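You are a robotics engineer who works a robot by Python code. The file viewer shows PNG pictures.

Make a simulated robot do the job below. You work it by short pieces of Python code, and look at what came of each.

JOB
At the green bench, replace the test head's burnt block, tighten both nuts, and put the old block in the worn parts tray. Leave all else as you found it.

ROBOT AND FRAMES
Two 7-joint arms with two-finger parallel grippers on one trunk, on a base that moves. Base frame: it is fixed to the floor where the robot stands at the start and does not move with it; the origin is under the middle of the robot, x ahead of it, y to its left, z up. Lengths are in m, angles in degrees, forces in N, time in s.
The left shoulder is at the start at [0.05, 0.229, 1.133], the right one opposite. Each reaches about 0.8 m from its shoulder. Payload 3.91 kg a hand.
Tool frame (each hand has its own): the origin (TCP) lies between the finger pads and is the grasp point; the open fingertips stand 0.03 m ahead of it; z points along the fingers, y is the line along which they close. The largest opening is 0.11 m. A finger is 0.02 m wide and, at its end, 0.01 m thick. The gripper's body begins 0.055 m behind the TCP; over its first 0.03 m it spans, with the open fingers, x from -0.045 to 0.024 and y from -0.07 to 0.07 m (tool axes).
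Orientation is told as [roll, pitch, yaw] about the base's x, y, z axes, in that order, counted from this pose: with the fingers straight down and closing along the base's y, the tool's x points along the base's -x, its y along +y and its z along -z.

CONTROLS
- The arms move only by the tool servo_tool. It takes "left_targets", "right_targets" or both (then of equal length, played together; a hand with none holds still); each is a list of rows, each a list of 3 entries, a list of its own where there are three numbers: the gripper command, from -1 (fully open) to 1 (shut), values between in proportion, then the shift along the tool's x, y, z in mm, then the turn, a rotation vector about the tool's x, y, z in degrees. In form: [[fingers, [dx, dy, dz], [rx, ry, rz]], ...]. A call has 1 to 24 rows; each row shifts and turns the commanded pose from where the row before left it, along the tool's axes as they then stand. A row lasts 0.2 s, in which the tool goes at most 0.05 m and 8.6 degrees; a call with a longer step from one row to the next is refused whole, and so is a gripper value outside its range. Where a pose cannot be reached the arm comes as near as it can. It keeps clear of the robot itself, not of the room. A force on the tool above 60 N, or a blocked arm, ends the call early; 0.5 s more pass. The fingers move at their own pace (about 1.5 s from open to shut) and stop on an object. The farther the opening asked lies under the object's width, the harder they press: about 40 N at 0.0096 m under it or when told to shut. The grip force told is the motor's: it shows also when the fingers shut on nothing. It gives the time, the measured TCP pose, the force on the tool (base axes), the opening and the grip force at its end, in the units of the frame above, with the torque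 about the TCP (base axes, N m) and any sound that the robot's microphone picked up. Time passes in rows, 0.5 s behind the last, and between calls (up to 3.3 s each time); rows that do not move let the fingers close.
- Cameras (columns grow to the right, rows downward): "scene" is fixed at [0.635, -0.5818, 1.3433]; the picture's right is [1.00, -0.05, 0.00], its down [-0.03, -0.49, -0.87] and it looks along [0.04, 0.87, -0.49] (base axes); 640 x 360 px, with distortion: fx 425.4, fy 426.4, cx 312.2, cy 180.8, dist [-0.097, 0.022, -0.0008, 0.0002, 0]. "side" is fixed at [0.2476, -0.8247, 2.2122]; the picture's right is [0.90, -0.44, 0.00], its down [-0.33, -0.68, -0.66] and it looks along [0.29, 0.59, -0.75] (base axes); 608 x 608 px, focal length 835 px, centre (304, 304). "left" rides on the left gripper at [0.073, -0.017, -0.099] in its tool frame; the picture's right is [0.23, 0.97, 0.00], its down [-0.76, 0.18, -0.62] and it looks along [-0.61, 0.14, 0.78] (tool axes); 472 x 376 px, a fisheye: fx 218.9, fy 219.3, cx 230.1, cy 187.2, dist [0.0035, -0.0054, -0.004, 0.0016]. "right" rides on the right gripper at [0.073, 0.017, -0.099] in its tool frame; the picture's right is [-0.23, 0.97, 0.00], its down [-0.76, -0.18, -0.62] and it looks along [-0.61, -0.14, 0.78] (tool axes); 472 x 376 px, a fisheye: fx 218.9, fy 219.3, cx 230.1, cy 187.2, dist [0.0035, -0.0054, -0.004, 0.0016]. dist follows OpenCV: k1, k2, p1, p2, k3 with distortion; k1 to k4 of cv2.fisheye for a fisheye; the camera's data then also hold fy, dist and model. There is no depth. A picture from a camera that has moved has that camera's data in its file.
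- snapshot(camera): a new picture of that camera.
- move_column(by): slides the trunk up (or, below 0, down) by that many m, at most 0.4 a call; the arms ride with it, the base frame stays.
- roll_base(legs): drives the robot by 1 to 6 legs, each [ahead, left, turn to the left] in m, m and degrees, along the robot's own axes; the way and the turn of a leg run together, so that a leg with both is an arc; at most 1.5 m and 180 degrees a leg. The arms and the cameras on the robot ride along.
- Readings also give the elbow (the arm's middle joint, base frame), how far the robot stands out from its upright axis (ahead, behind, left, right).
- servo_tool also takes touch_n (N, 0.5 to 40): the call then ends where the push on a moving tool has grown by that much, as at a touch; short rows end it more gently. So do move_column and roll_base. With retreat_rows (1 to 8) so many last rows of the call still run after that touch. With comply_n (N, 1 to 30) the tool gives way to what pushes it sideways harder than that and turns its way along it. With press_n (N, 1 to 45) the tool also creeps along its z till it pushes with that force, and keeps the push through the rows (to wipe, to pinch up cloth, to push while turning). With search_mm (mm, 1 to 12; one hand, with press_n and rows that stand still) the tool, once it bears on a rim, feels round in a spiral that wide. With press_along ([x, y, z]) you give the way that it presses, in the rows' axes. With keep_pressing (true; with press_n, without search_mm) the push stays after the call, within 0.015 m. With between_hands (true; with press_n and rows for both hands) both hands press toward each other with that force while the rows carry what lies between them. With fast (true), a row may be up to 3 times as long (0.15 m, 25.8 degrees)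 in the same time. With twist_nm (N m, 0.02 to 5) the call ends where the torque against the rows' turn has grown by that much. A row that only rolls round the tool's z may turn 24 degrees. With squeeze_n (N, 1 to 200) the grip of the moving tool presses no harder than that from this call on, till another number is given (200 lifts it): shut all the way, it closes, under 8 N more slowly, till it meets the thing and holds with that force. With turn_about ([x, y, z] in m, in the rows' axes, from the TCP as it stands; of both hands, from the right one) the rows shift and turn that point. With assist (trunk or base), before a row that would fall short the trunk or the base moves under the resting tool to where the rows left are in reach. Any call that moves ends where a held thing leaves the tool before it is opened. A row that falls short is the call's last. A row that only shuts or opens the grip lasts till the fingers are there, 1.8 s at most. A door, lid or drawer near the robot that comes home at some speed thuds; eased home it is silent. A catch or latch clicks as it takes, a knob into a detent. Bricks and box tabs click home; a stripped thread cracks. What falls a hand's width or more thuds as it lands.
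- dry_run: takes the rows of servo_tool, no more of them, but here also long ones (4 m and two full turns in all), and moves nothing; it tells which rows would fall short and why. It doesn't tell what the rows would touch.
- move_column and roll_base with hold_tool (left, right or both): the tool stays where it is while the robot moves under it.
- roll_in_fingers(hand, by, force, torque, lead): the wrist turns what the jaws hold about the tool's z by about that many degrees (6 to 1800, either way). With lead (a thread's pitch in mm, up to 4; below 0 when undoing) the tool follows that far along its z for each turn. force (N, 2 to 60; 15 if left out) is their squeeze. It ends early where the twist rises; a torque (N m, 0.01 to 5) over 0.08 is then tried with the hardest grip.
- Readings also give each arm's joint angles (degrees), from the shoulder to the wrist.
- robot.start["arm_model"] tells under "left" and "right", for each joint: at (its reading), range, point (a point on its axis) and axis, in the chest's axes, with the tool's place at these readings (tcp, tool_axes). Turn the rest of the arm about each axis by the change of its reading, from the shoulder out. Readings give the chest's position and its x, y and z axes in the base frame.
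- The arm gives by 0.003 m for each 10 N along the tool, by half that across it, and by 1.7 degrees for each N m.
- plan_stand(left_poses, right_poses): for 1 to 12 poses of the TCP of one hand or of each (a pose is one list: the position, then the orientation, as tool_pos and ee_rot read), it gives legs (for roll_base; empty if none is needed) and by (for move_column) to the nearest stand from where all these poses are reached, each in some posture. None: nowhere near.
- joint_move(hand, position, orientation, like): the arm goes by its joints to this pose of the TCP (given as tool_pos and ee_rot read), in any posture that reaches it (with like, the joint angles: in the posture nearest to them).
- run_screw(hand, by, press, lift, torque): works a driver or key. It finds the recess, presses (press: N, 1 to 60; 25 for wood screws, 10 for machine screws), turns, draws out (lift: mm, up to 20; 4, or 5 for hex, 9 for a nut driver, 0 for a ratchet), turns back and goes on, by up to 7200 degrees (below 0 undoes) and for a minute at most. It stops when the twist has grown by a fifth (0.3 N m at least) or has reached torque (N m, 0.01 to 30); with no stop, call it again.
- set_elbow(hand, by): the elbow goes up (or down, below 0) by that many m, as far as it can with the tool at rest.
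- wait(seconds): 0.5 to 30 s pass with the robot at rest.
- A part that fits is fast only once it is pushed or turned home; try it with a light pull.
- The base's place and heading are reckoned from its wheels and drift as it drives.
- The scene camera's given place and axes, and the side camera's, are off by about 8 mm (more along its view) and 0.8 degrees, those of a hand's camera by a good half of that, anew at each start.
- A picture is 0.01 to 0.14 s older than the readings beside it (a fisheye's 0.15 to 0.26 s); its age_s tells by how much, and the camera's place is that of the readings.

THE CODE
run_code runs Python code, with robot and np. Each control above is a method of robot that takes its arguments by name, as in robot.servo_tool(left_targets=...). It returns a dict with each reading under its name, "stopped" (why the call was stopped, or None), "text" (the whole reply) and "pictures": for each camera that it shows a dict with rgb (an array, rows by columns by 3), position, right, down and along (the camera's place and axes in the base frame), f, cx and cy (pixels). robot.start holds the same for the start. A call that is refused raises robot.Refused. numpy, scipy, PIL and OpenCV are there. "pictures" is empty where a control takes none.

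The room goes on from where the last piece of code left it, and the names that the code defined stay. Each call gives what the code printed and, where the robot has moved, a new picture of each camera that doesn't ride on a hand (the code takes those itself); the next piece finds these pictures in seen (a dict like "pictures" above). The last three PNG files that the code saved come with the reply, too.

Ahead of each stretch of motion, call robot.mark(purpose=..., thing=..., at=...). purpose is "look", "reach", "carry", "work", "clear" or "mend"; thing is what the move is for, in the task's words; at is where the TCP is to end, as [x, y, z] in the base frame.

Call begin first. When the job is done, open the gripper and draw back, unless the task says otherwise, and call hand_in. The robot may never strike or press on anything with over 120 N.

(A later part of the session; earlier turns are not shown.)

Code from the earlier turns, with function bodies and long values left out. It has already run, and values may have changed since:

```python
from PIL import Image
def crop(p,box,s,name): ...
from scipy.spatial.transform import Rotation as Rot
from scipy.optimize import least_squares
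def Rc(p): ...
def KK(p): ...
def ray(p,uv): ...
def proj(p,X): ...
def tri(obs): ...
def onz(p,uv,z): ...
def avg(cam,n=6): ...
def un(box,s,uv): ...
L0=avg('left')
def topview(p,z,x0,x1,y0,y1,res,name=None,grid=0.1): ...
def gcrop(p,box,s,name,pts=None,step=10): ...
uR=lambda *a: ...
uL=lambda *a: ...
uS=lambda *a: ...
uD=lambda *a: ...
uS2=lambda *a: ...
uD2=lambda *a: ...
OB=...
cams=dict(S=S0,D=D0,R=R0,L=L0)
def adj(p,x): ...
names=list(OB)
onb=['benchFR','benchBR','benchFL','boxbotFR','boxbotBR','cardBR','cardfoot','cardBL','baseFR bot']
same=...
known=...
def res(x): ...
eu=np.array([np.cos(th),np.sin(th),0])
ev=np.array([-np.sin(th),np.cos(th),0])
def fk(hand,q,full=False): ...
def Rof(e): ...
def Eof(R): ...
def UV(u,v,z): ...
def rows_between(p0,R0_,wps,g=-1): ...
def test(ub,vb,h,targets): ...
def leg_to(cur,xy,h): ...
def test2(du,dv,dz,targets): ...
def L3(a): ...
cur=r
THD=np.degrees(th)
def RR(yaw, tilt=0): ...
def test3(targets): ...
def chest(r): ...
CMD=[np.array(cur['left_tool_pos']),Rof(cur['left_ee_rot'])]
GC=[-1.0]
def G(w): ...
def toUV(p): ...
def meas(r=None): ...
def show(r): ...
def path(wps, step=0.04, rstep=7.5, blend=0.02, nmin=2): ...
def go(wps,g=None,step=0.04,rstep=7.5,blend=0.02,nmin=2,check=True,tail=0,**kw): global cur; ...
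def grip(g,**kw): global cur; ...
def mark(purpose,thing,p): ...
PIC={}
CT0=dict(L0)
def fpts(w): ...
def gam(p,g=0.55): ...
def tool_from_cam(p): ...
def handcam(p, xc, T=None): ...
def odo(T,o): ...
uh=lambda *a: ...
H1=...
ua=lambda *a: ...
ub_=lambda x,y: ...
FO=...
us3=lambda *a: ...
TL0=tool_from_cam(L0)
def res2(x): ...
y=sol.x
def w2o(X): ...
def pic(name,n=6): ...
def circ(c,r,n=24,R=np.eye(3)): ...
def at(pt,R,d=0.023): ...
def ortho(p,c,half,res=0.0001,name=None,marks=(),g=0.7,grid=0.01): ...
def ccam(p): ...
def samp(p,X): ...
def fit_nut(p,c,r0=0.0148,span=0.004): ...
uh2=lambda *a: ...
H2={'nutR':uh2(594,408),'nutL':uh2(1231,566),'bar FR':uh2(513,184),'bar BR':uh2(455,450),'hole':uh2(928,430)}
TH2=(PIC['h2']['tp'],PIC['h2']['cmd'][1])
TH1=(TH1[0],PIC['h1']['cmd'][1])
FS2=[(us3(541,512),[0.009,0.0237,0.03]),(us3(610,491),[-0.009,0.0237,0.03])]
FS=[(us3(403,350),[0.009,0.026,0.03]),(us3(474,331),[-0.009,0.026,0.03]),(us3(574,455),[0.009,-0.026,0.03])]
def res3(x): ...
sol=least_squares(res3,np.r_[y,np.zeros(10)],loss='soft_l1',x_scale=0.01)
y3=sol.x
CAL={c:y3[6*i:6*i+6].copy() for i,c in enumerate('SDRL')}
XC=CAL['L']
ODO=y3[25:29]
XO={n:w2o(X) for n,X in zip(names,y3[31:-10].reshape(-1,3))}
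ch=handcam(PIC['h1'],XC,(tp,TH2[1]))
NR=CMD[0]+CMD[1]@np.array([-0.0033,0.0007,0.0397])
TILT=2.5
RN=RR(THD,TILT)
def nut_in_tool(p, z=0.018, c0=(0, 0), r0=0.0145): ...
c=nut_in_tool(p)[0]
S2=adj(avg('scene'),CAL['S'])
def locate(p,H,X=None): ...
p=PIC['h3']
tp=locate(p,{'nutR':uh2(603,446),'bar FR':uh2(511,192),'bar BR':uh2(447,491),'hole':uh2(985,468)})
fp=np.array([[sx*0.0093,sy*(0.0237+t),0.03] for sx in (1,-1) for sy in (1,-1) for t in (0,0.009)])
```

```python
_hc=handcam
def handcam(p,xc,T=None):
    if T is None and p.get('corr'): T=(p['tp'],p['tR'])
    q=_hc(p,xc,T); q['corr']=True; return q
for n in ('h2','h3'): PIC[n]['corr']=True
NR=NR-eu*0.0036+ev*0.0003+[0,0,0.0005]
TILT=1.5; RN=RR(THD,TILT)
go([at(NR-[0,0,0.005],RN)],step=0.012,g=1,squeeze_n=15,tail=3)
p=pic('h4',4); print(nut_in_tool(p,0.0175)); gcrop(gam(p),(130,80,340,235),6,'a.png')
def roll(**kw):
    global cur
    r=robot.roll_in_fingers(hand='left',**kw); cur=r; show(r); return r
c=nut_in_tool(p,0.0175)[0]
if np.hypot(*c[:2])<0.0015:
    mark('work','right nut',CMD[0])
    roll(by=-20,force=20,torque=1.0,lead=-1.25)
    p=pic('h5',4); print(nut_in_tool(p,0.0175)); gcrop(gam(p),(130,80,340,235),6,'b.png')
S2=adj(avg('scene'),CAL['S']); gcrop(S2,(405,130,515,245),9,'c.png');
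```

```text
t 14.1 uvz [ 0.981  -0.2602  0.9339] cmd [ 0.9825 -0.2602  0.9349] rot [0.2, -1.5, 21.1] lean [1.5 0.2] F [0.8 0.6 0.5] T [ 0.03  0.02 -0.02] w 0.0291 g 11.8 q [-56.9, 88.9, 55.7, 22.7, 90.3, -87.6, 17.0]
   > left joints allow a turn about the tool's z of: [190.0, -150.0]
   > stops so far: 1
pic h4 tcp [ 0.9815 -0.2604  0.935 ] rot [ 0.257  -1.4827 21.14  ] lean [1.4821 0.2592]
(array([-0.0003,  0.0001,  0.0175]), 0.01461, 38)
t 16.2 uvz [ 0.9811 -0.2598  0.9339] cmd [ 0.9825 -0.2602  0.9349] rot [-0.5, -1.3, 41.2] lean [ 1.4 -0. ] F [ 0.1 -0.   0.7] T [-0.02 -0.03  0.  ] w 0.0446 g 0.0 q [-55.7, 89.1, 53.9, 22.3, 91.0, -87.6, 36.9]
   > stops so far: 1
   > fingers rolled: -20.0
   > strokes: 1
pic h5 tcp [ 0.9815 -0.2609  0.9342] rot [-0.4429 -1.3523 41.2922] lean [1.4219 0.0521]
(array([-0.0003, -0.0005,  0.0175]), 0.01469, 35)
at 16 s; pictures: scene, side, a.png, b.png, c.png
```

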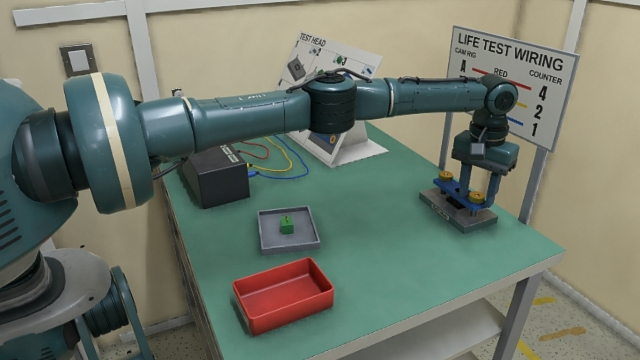

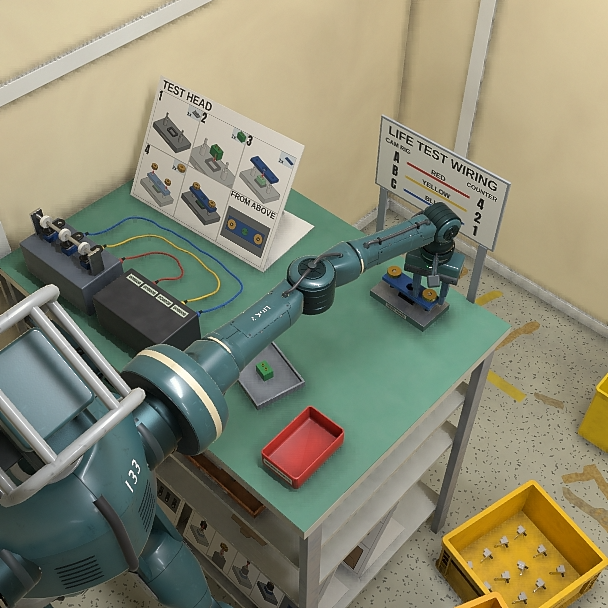

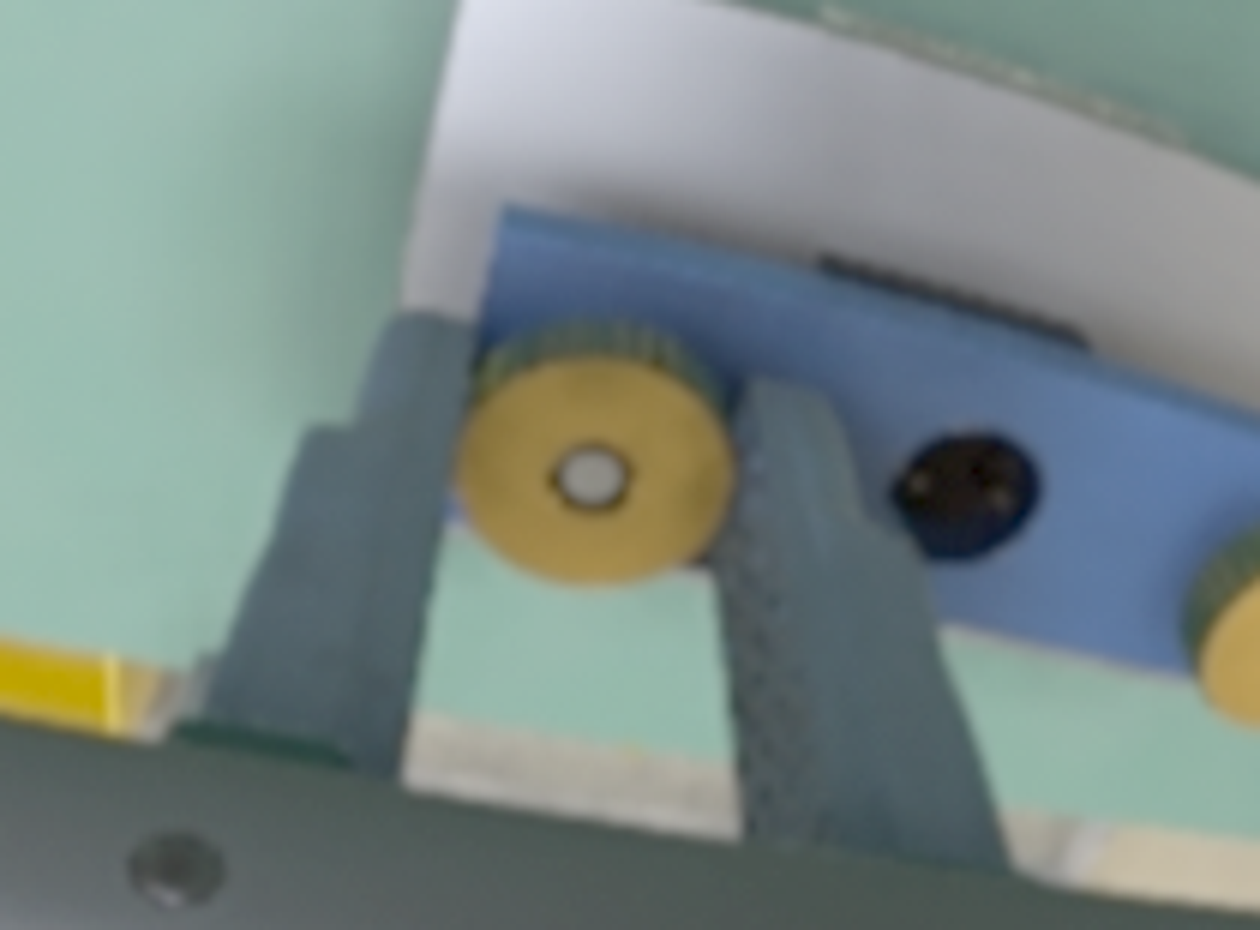

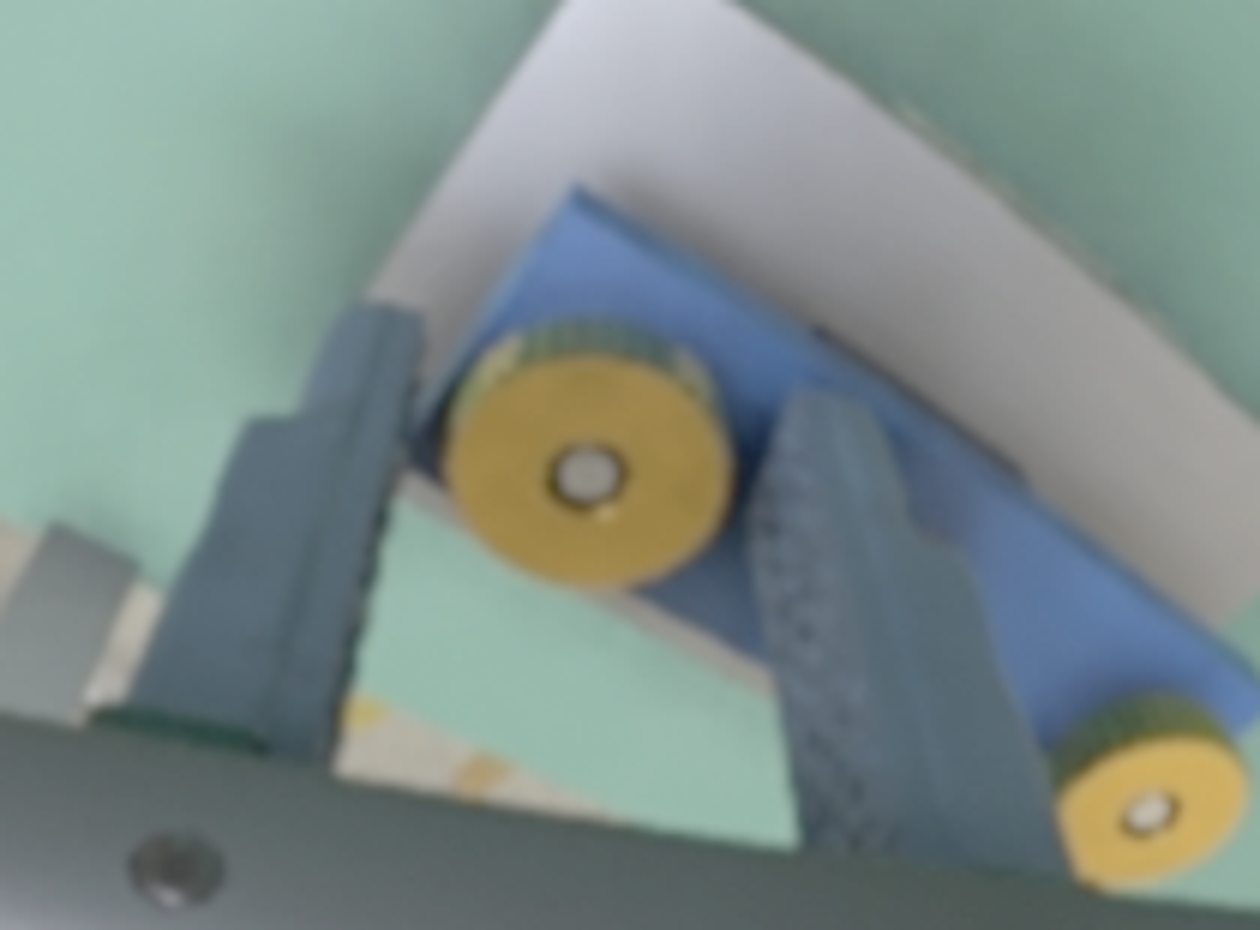

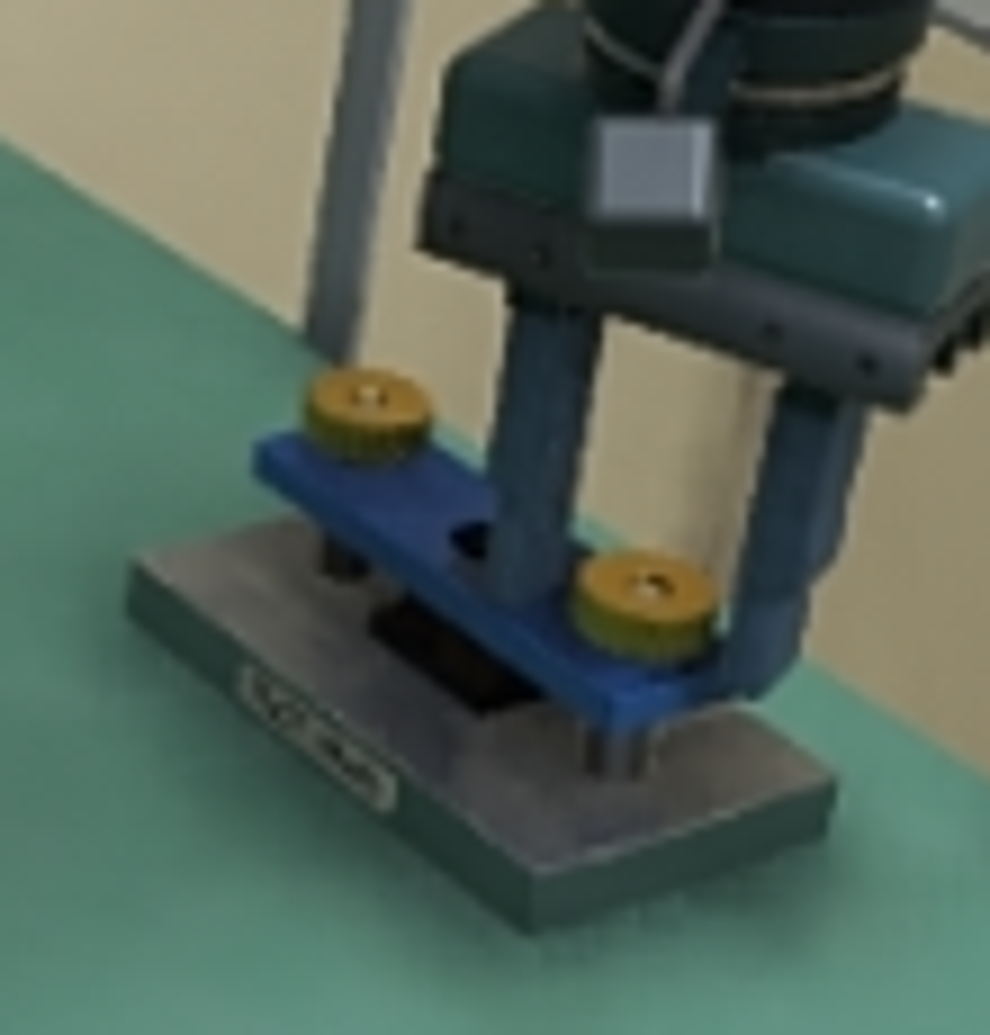

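```python
def RZ(a): return Rot.from_rotvec([0,0,np.radians(a)]).as_matrix()
def sync_roll(dz=None):
    # after a roll: keep the commanded axis, take the turn (and the height) from the readings
    p,R=meas(); M=CMD[1].T@R; a=np.degrees(np.arctan2(M[1,0],M[0,0])); CMD[1]=CMD[1]@RZ(a)
    d=(p-CMD[0])@CMD[1][:,2] if dz is None else dz
    CMD[0]=CMD[0]+CMD[1][:,2]*d
    GC[0]=1 if cur['left_grasp_force']>2 else G(cur['left_width']); print('turn',a,'dz',d)
sync_roll(0)
go([(CMD[0],RN@RZ(70))],rstep=22,g=G(0.04))
r=roll(by=-180,force=20,torque=1.0,lead=-1.25); print(r.keys())
p=pic('h6',4); print(nut_in_tool(p,0.0175)); gcrop(gam(p),(130,80,340,235),6,'b.png')
S2=adj(avg('scene'),CAL['S']); gcrop(S2,(405,100,545,245),8,'c.png');
```

```text
turn -20.13959159043358 dz 0
t 17.8 uvz [ 0.9807 -0.2594  0.9349] cmd [ 0.9825 -0.2602  0.9349] rot [1.7, -0.5, -49.0] lean [1.8 0.1] F [ 0.3 -0.6 -0.4] T [ 0.01 -0.03 -0.01] w 0.0419 g 0.0 q [-47.7, 87.4, 52.2, 24.8, 84.6, -88.6, -52.2]
   > left joints allow a turn about the tool's z of: [120.0, -220.0]
   > stops so far: 1
t 24.0 uvz [ 0.9824 -0.2613  0.9363] cmd [ 0.9825 -0.2602  0.9349] rot [-1.0, 0.4, 131.6] lean [ 1.1 -0. ] F [0.3 0.5 0.5] T [-0.03 -0.01  0.05] w 0.0437 g 0.0 q [-44.4, 91.8, 32.6, 18.8, 101.3, -86.4, 125.5]
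   > stops so far: 1
   > fingers rolled: -180.0
   > strokes: 2
dict_keys(['stopped', 'text', 'time', 'left_tool_pos', 'left_ee_rot', 'left_ft_force', 'left_mean force', 'left_ft_torque', 'left_width', 'left_grasp_force', 'left_joint angles', 'left_elbow', 'right_tool_pos', 'right_ee_rot', 'right_ft_force', 'right_mean force', 'right_ft_torque', 'right_width', 'right_grasp_force', 'right_joint angles', 'right_elbow', 'trunk travel left (down, up)', 'robot x, y, heading', 'stands out', 'chest position', 'chest axes', 'stops so far', 'fingers rolled', 'strokes', 'pictures'])
pic h6 tcp [ 0.9823 -0.2607  0.937 ] rot [ -1.0209   0.3738 131.6264] lean [1.087  0.0088]
(array([ 0.    , -0.0002,  0.0175]), 0.01477, 45)
at 24 s; pictures: scene, side, b.png, c.png
```

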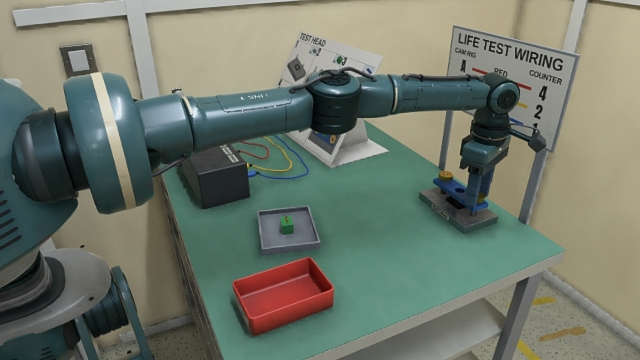

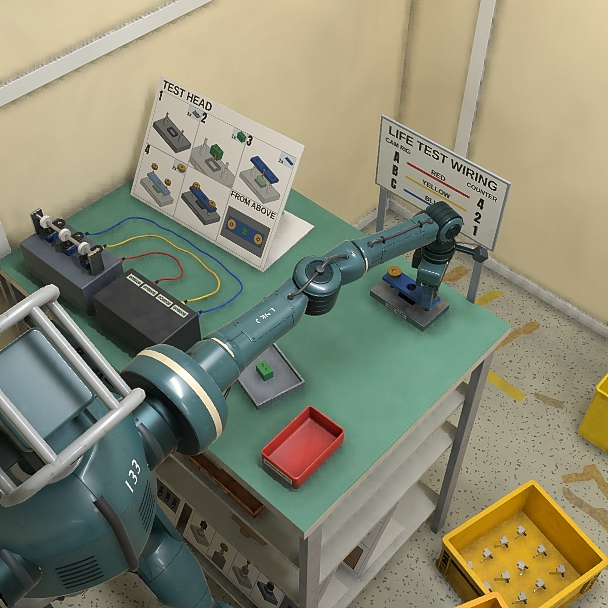

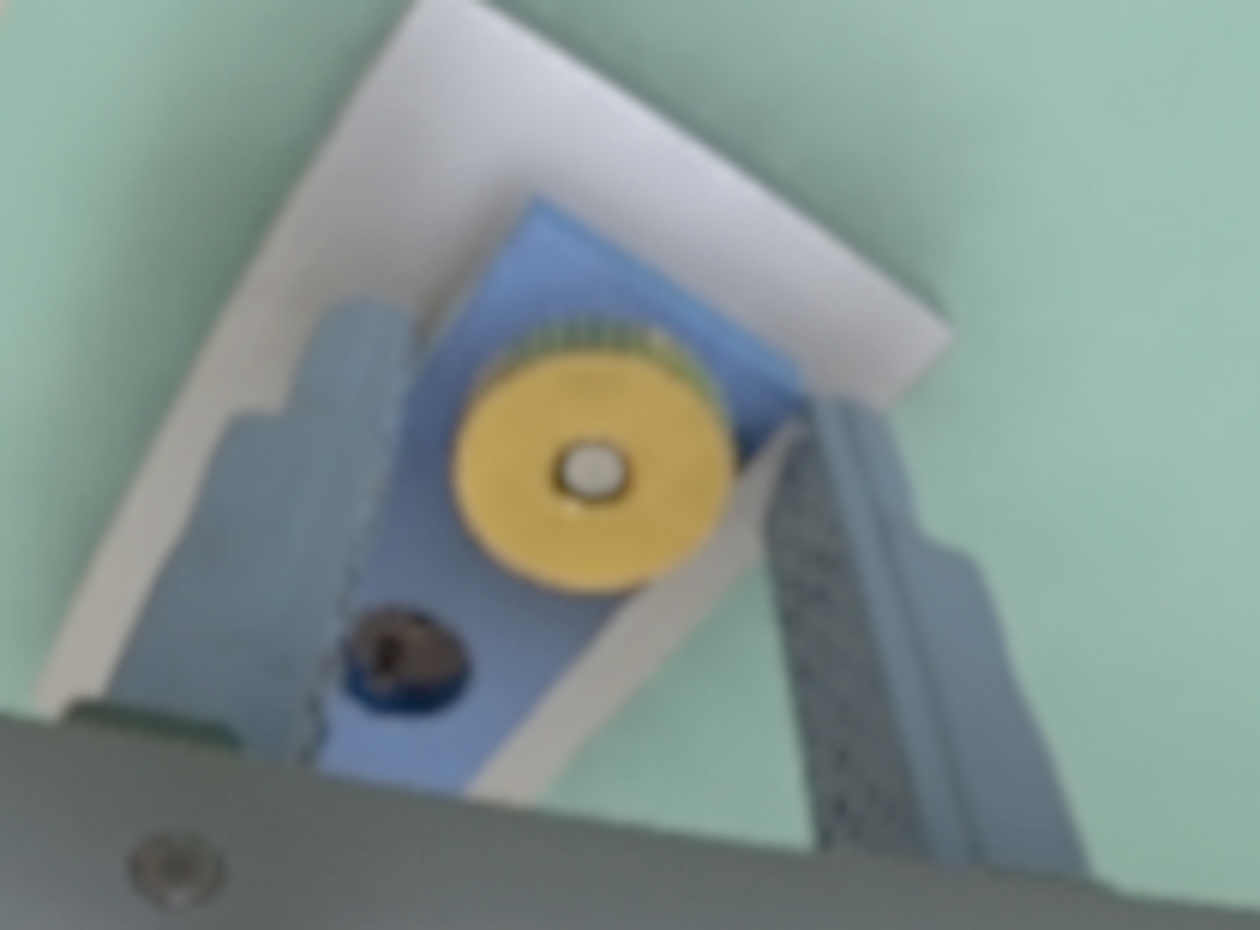

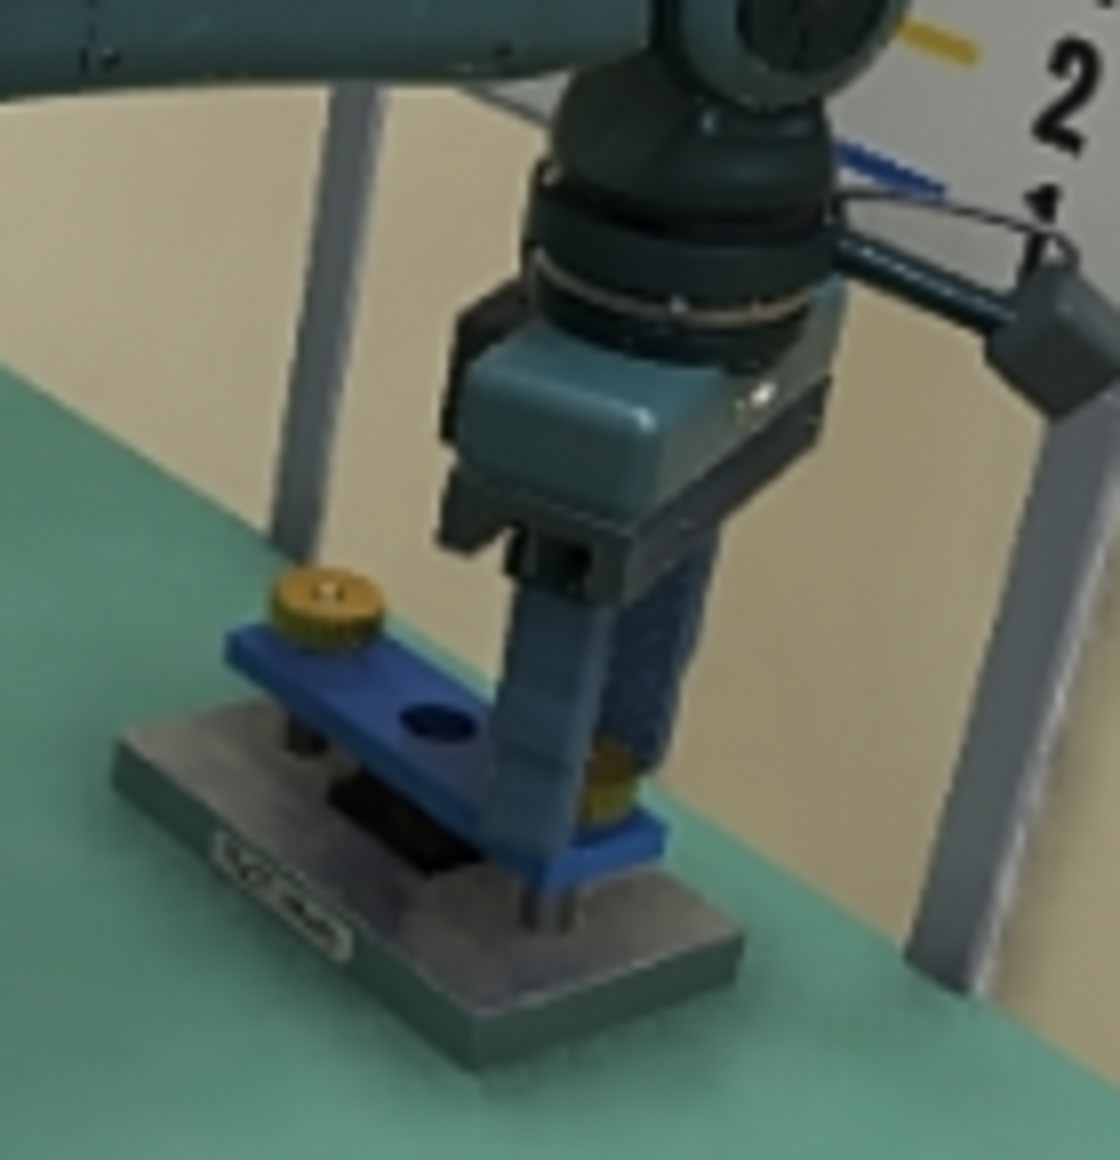

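```python
sync_roll(-0.002)
CMD[1]=RN@RZ(-110)
def steps(a):
    n=2
    while True:
        w=np.ones(n); w[0]=0.7; w[-1]=0.55
        if w.sum()*23.9>=abs(a): return list(w/w.sum()*a)
        n+=1
def play(rows,**kw):
    global cur
    rows=[[float(g),L3(d),L3(rv)] for g,d,rv in rows]
    r=robot.servo_tool(left_targets=rows,**kw); cur=r
    if r['stopped']: CMD[:]=meas(r)
    else:
        for g,d,rv in rows:
            CMD[0]=CMD[0]+CMD[1]@np.array(d)/1000; CMD[1]=CMD[1]@Rot.from_rotvec(rv,degrees=True).as_matrix()
    GC[0]=rows[-1][0]; show(r); return r
def rollang(R=None):
    M=RN.T@(CMD[1] if R is None else R); return np.degrees(np.arctan2(M[1,0],M[0,0]))
Z3=[0,0,0]; GO=G(0.039)
def stroke(a0,a1,pitch,dz0=0,sq=15,**kw):
    rows=[] if GC[0]<0.9 else [[GO,Z3,Z3]]
    s=steps(a0-rollang()); rows+=[[GO,[0,0,dz0/len(s)],[0,0,a]] for a in s]
    rows+=[[1,Z3,Z3]]+[[1,[0,0,a/360*pitch],[0,0,a]] for a in steps(a1-a0)]
    return play(rows,squeeze_n=sq,**kw)
def stud_px(p,c):
    # centroid of the grey stud end near the nut's bore
    uv=proj(adj(CT0,XC),c)[0]; x0,y0=int(uv[0])-9,int(uv[1])-12; w=p['rgb'][y0:y0+22,x0:x0+19].astype(float)
    f=np.clip(w[...,2]-0.62*w[...,0]-8,0,None); Y,X=np.mgrid[:22,:19]
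    return (np.array([(f*X).sum(),(f*Y).sum()])/max(f.sum(),1)+[x0,y0]-uv),f.sum()
for n in ('h4','h5','h6'): print(n,stud_px(PIC[n],nut_in_tool(PIC[n],0.0175)[0]))
stroke(110,-110,2.5)
p=pic('h7',4); c=nut_in_tool(p,0.0175); print(c,stud_px(p,c[0])); gcrop(gam(p),(130,80,340,235),6,'b.png')
S2=adj(avg('scene'),CAL['S']); gcrop(S2,(405,100,545,245),8,'c.png');
```

```text
turn 179.45168331458655 dz -0.002
h4 (array([-0.5345, -0.3354]), np.float64(709.06))
h5 (array([-0.1875, -0.4575]), np.float64(555.0400000000001))
h6 (array([-0.0221, -1.0939]), np.float64(627.74))
t 30.6 uvz [ 0.9818 -0.2598  0.9369] cmd [ 0.9824 -0.2602  0.9384] rot [-1.0, 0.0, 131.5] lean [0.9 0.3] F [-1.9  4.7  0.5] T [0.04 0.14 0.06] w 0.0277 g 12.4 q [-32.9, 92.1, 18.7, 19.2, 103.3, -86.3, 125.5]
   > left joints allow a turn about the tool's z of: [290.0, -40.0]
   > stops so far: 1
pic h7 tcp [ 0.9813 -0.2602  0.9382] rot [ -0.9219  -0.1781 131.7082] lean [0.7998 0.4918]
(array([ 0.0025, -0.0003,  0.0175]), 0.01462, 34) (array([ 0.3333, -1.4259]), np.float64(570.74))
at 31 s; pictures: scene, side, b.png, c.png
```

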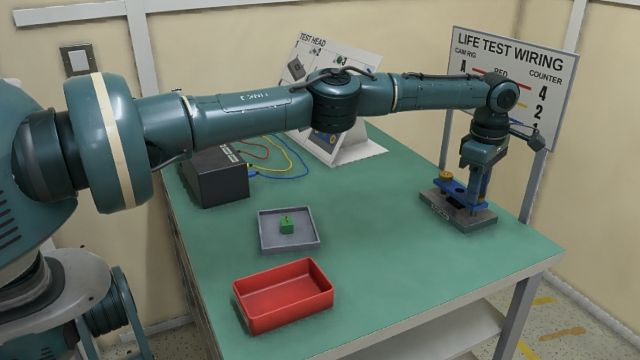

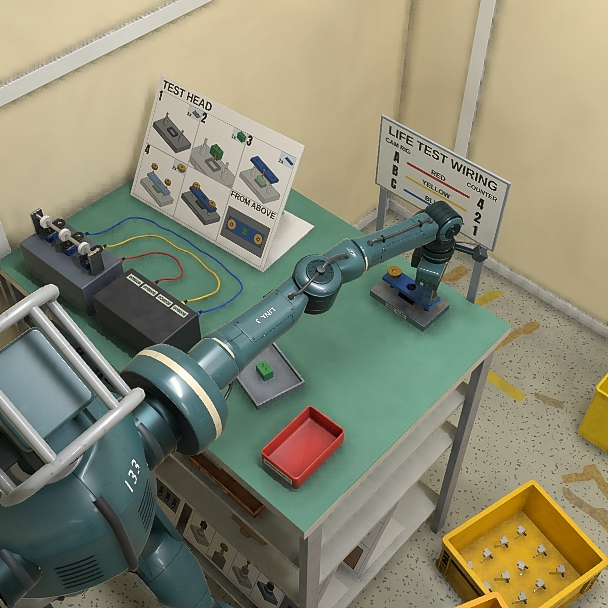

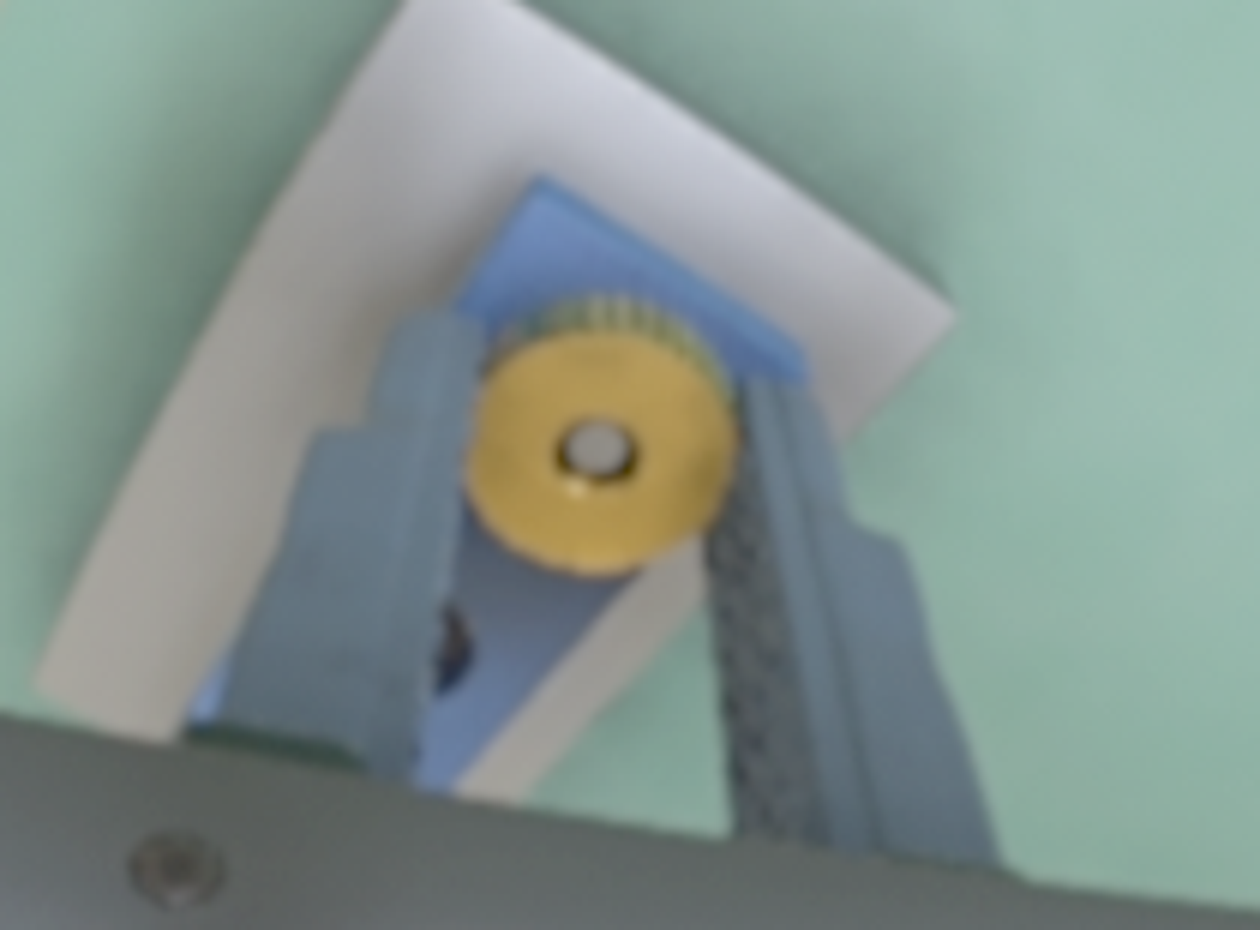

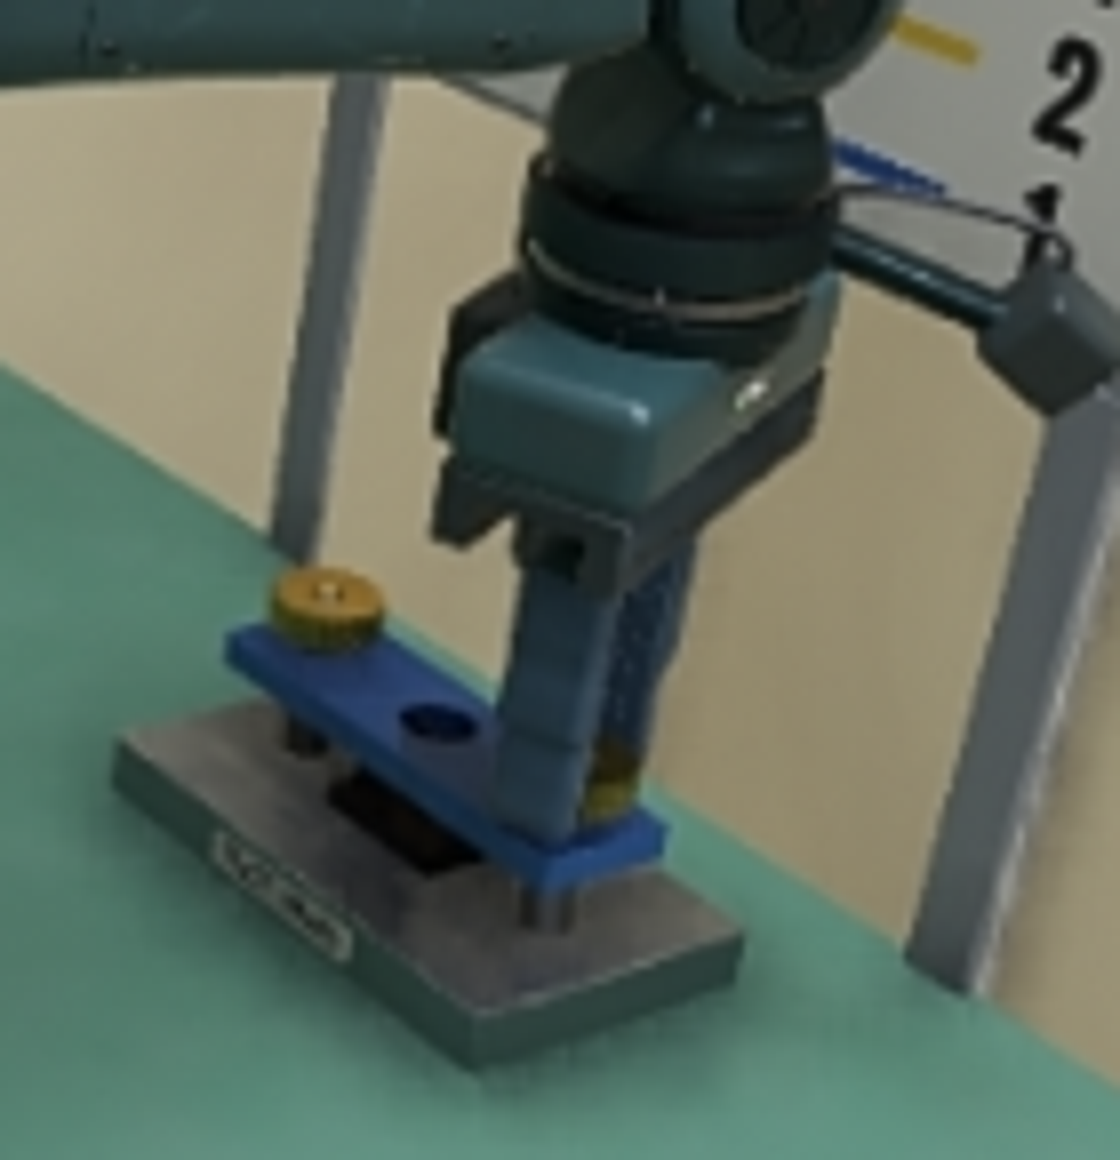

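```python
def brief(r):
    p,R=meas(r); print('t',r['time'],'uvz',toUV(p),'cmdz %.4f'%CMD[0][2],'F',np.round(toUV(r['left_ft_force']),1),'Tz',r['left_ft_torque'][2],'w',r['left_width'],'q',r['left_joint angles'][:6],r['stopped'] or '',[l for l in r['text'].split('\n') if not l.startswith(('time','left','right','trunk','robot x','stands','chest','stops so'))])
show_full=show; show=brief
ims=[]
for i in range(3):
    r=stroke(110,-110,1.25,dz0=1.5 if i==0 else 0)
    p=handcam(avg('left',3),XC); c=nut_in_tool(p,0.0175); print(c,stud_px(p,c[0]))
    S2=adj(avg('scene',3),CAL['S'])
    ims.append(np.vstack([gcrop(gam(p),(190,100,270,190),5,None),gcrop(gam(S2),(455,180,495,220),10,None)]))
    if r['stopped']: break
Image.fromarray(np.hstack(ims)).save('a.png')
```

```text
t 38.6 uvz [ 0.9811 -0.2607  0.9379] cmdz 0.9377 F [-0.9  1.4  0.1] Tz -0.02 w 0.0277 q [-22.1, 91.7, 10.0, 20.0, 101.3, -86.3]  []
(array([ 0.0011, -0.0003,  0.0175]), 0.01476, 34) (array([ 0.0505, -1.6696]), np.float64(366.42))
t 45.7 uvz [ 0.9823 -0.2604  0.9384] cmdz 0.9384 F [ 0.4  1.9 -1. ] Tz 0.06 w 0.0277 q [-14.1, 91.1, 6.0, 20.4, 97.6, -87.1]  []
(array([ 0.0016, -0.0003,  0.0175]), 0.01471, 35) (array([ 0.5844, -2.054 ]), np.float64(178.26000000000002))
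t 52.9 uvz [ 0.9827 -0.26    0.9408] cmdz 0.9392 F [-1.6  2.8  0.4] Tz 0.0 w 0.0276 q [-15.9, 92.1, 2.3, 20.3, 102.9, -86.3]  []
(array([ 0.0016, -0.0003,  0.0175]), 0.01464, 35) (array([ 0.7187, -2.0569]), np.float64(78.22000000000003))
at 53 s; pictures: scene, side, a.png
```

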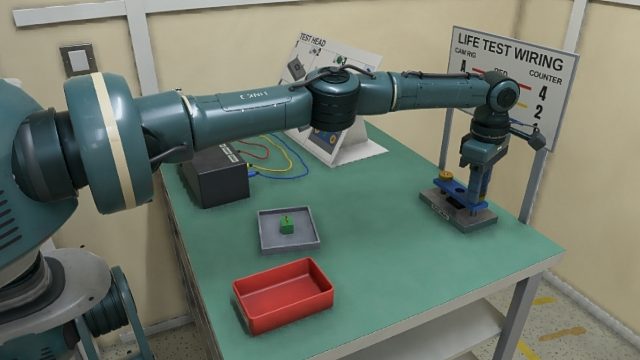

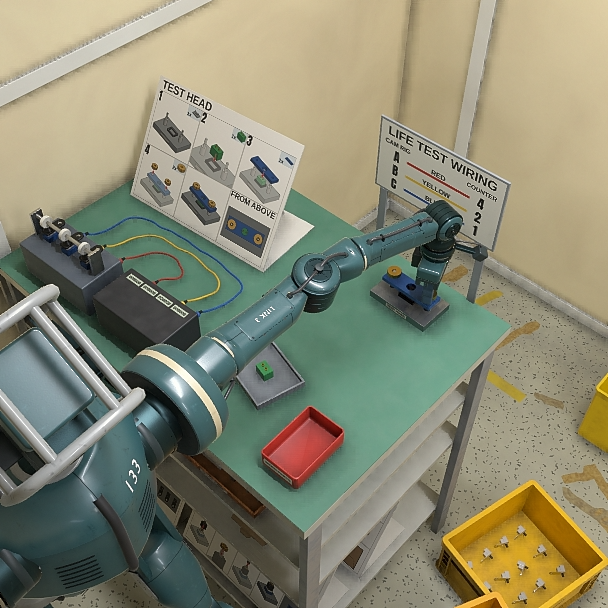

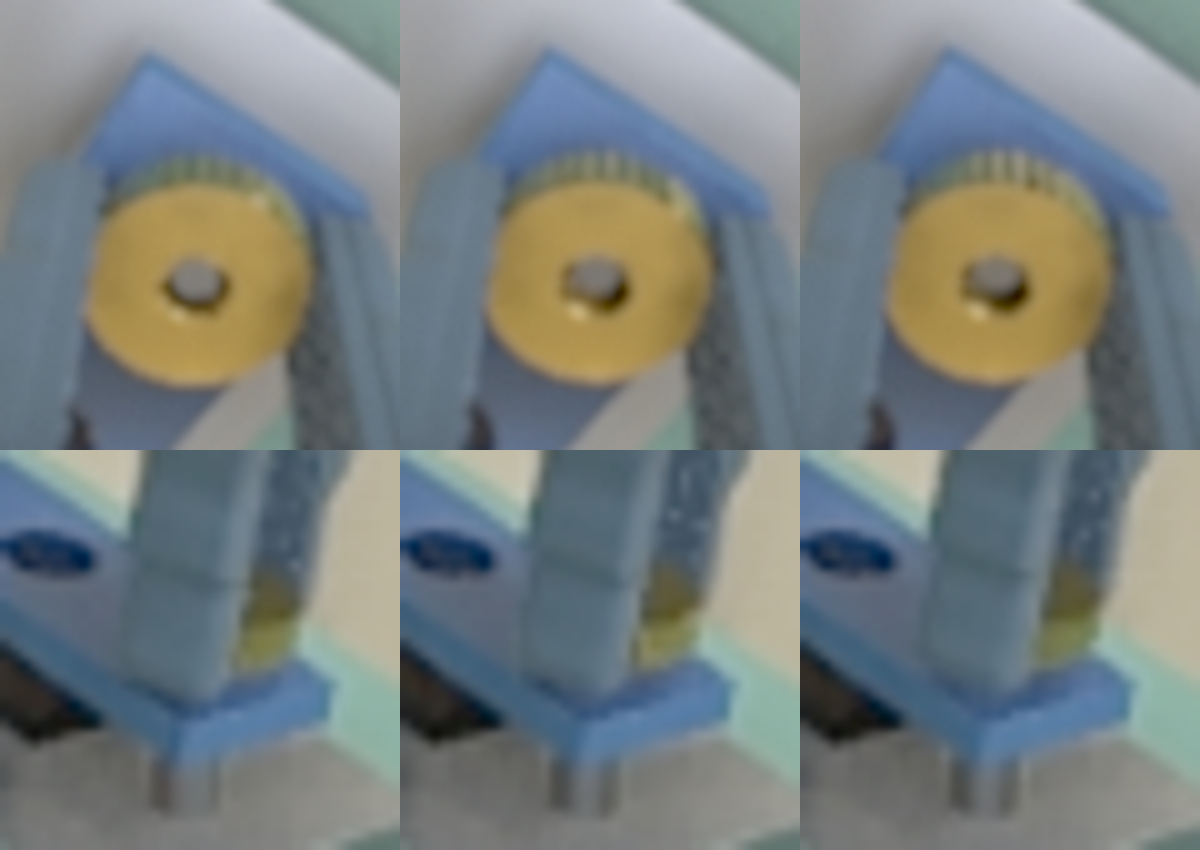

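```python
def stroke(a0,a1,pitch,dz0=0,pull=0,sq=15,**kw):
    rows=[] if GC[0]<0.9 else [[GO,Z3,Z3]]
    if abs(a0-rollang())>1:
        s=steps(a0-rollang()); rows+=[[GO,[0,0,dz0/len(s)],[0,0,a]] for a in s]
    rows+=[[1,Z3,Z3]]+[[1,[0,0,a/360*pitch],[0,0,a]] for a in steps(a1-a0)]
    for k in (1,2): rows[-k][1][2]-=pull/2
    return play(rows,squeeze_n=sq,**kw)
def view():
    p=handcam(avg('left',3),XC); c=nut_in_tool(p,0.0175); print('    ',c,'camz %.4f'%p['tp'][2])
    S2=adj(avg('scene',3),CAL['S']); uv=proj(S2,CMD[0]-[0,0,0.025])[0].astype(int)
    return np.vstack([gcrop(gam(p),(190,100,270,190),5,None),gcrop(gam(S2),SB,10,None)])
SB=(455,180,495,220); ims=[]; TURN=1080
for i in range(3):
    r=stroke(110,-110,1.25,dz0=0.4 if i==0 else 2,pull=2); TURN+=220
    ims.append(view())
    if r['stopped'] or r['left_ft_force'][2]>-2: break
Image.fromarray(np.hstack(ims)).save('a.png'); print(TURN)
```

```text
t 60.0 uvz [ 0.9821 -0.2598  0.94  ] cmdz 0.9416 F [-0.4  3.2 -5.2] Tz 0.01 w 0.0276 q [11.1, 87.4, 2.1, 20.6, 76.1, -91.3]  []
     (array([ 0.0013, -0.0003,  0.0175]), 0.01467, 34) camz 0.9406
t 67.8 uvz [ 0.9814 -0.2598  0.9434] cmdz 0.9423 F [-1.7  4.1 -0.2] Tz -0.02 w 0.0276 q [16.4, 85.5, 7.6, 20.1, 65.3, -93.0]  []
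     (array([ 0.0022, -0.0003,  0.0175]), 0.01451, 33) camz 0.9436
1520
at 68 s; pictures: scene, side, a.png
```

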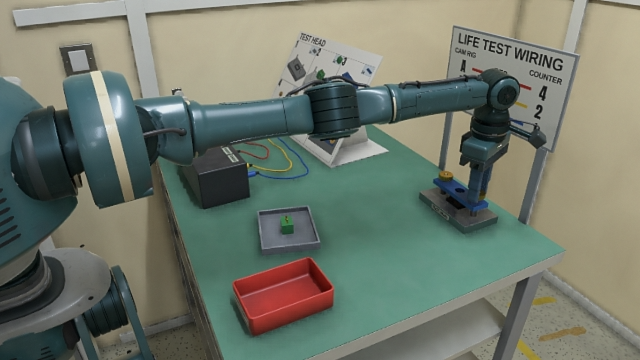

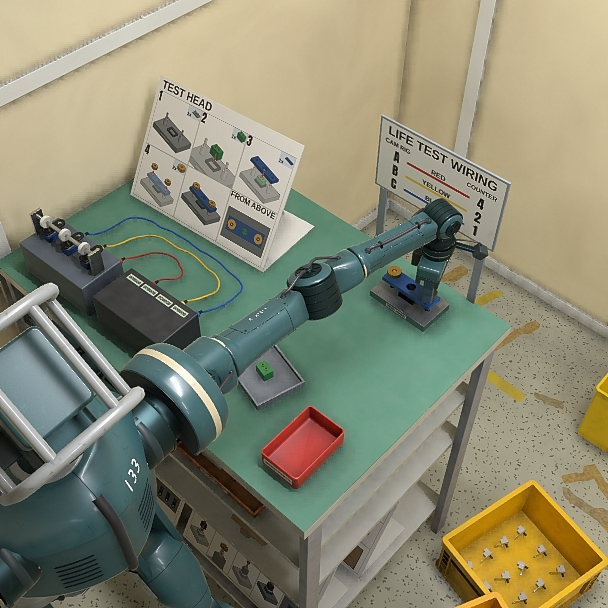

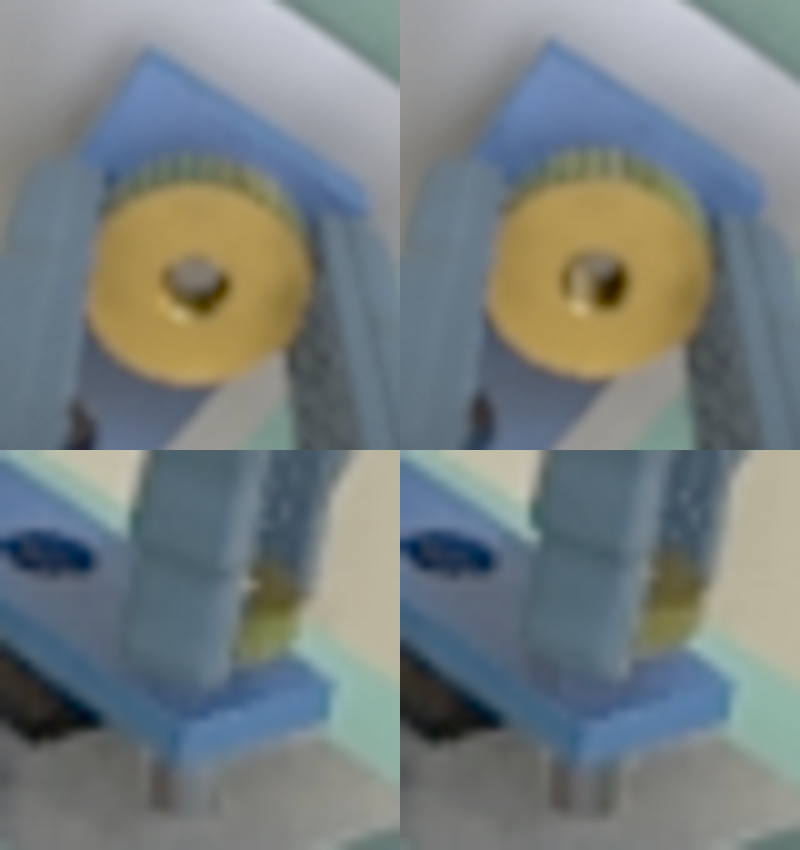

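```python
show=show_full
PR=UV(0.885,-0.262,0.886)
mark('carry','right nut',PR)
r=go([(CMD[0]+[0,0,0.016]+ev*0.001,CMD[1])],step=0.008,touch_n=8)
if not r['stopped']:
    go([(CMD[0]+[0,0,0.012]-eu*0.004,CMD[1]),(UV(0.90,-0.262,0.96),RR(THD+40,0)),(PR+[0,0,0.006],RR(THD,0))],step=0.025,rstep=8.4)
p=pic('n1',4); print(nut_in_tool(p,0.0175)); gcrop(gam(p),(130,80,340,235),6,'b.png')
S2=adj(avg('scene'),CAL['S']); gcrop(S2,(365,130,515,255),8,'c.png');
```

```text
t 69.6 uvz [ 0.9824 -0.2615  0.9605] cmd [ 0.9823 -0.2592  0.9583] rot [-1.2, 0.4, 131.5] lean [1.3 0. ] F [-0.2 -0.3 -0.4] T [ 0.    0.   -0.02] w 0.0276 g 11.9 q [18.9, 86.9, 6.1, 20.7, 65.1, -94.5, 125.2]
   > left joints allow a turn about the tool's z of: [290.0, -50.0]
   > stops so far: 1
t 73.4 uvz [ 0.8848 -0.264   0.8935] cmd [ 0.885 -0.262  0.892] rot [0.1, 0.3, 21.2] lean [-0.3  0.1] F [ 0.7  0.7 -0.4] T [0.   0.03 0.  ] w 0.0276 g 12.1 q [-40.6, 60.3, 67.8, 71.3, 61.0, -103.3, 38.4]
   > left joints allow a turn about the tool's z of: [210.0, -140.0]
   > stops so far: 1
pic n1 tcp [ 0.886  -0.2644  0.8933] rot [ 0.2292  0.2774 21.2155] lean [-0.278   0.2285]
(array([ 0.0023, -0.0001,  0.0175]), 0.01433, 40)
at 73 s; pictures: scene, side, b.png, c.png
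```

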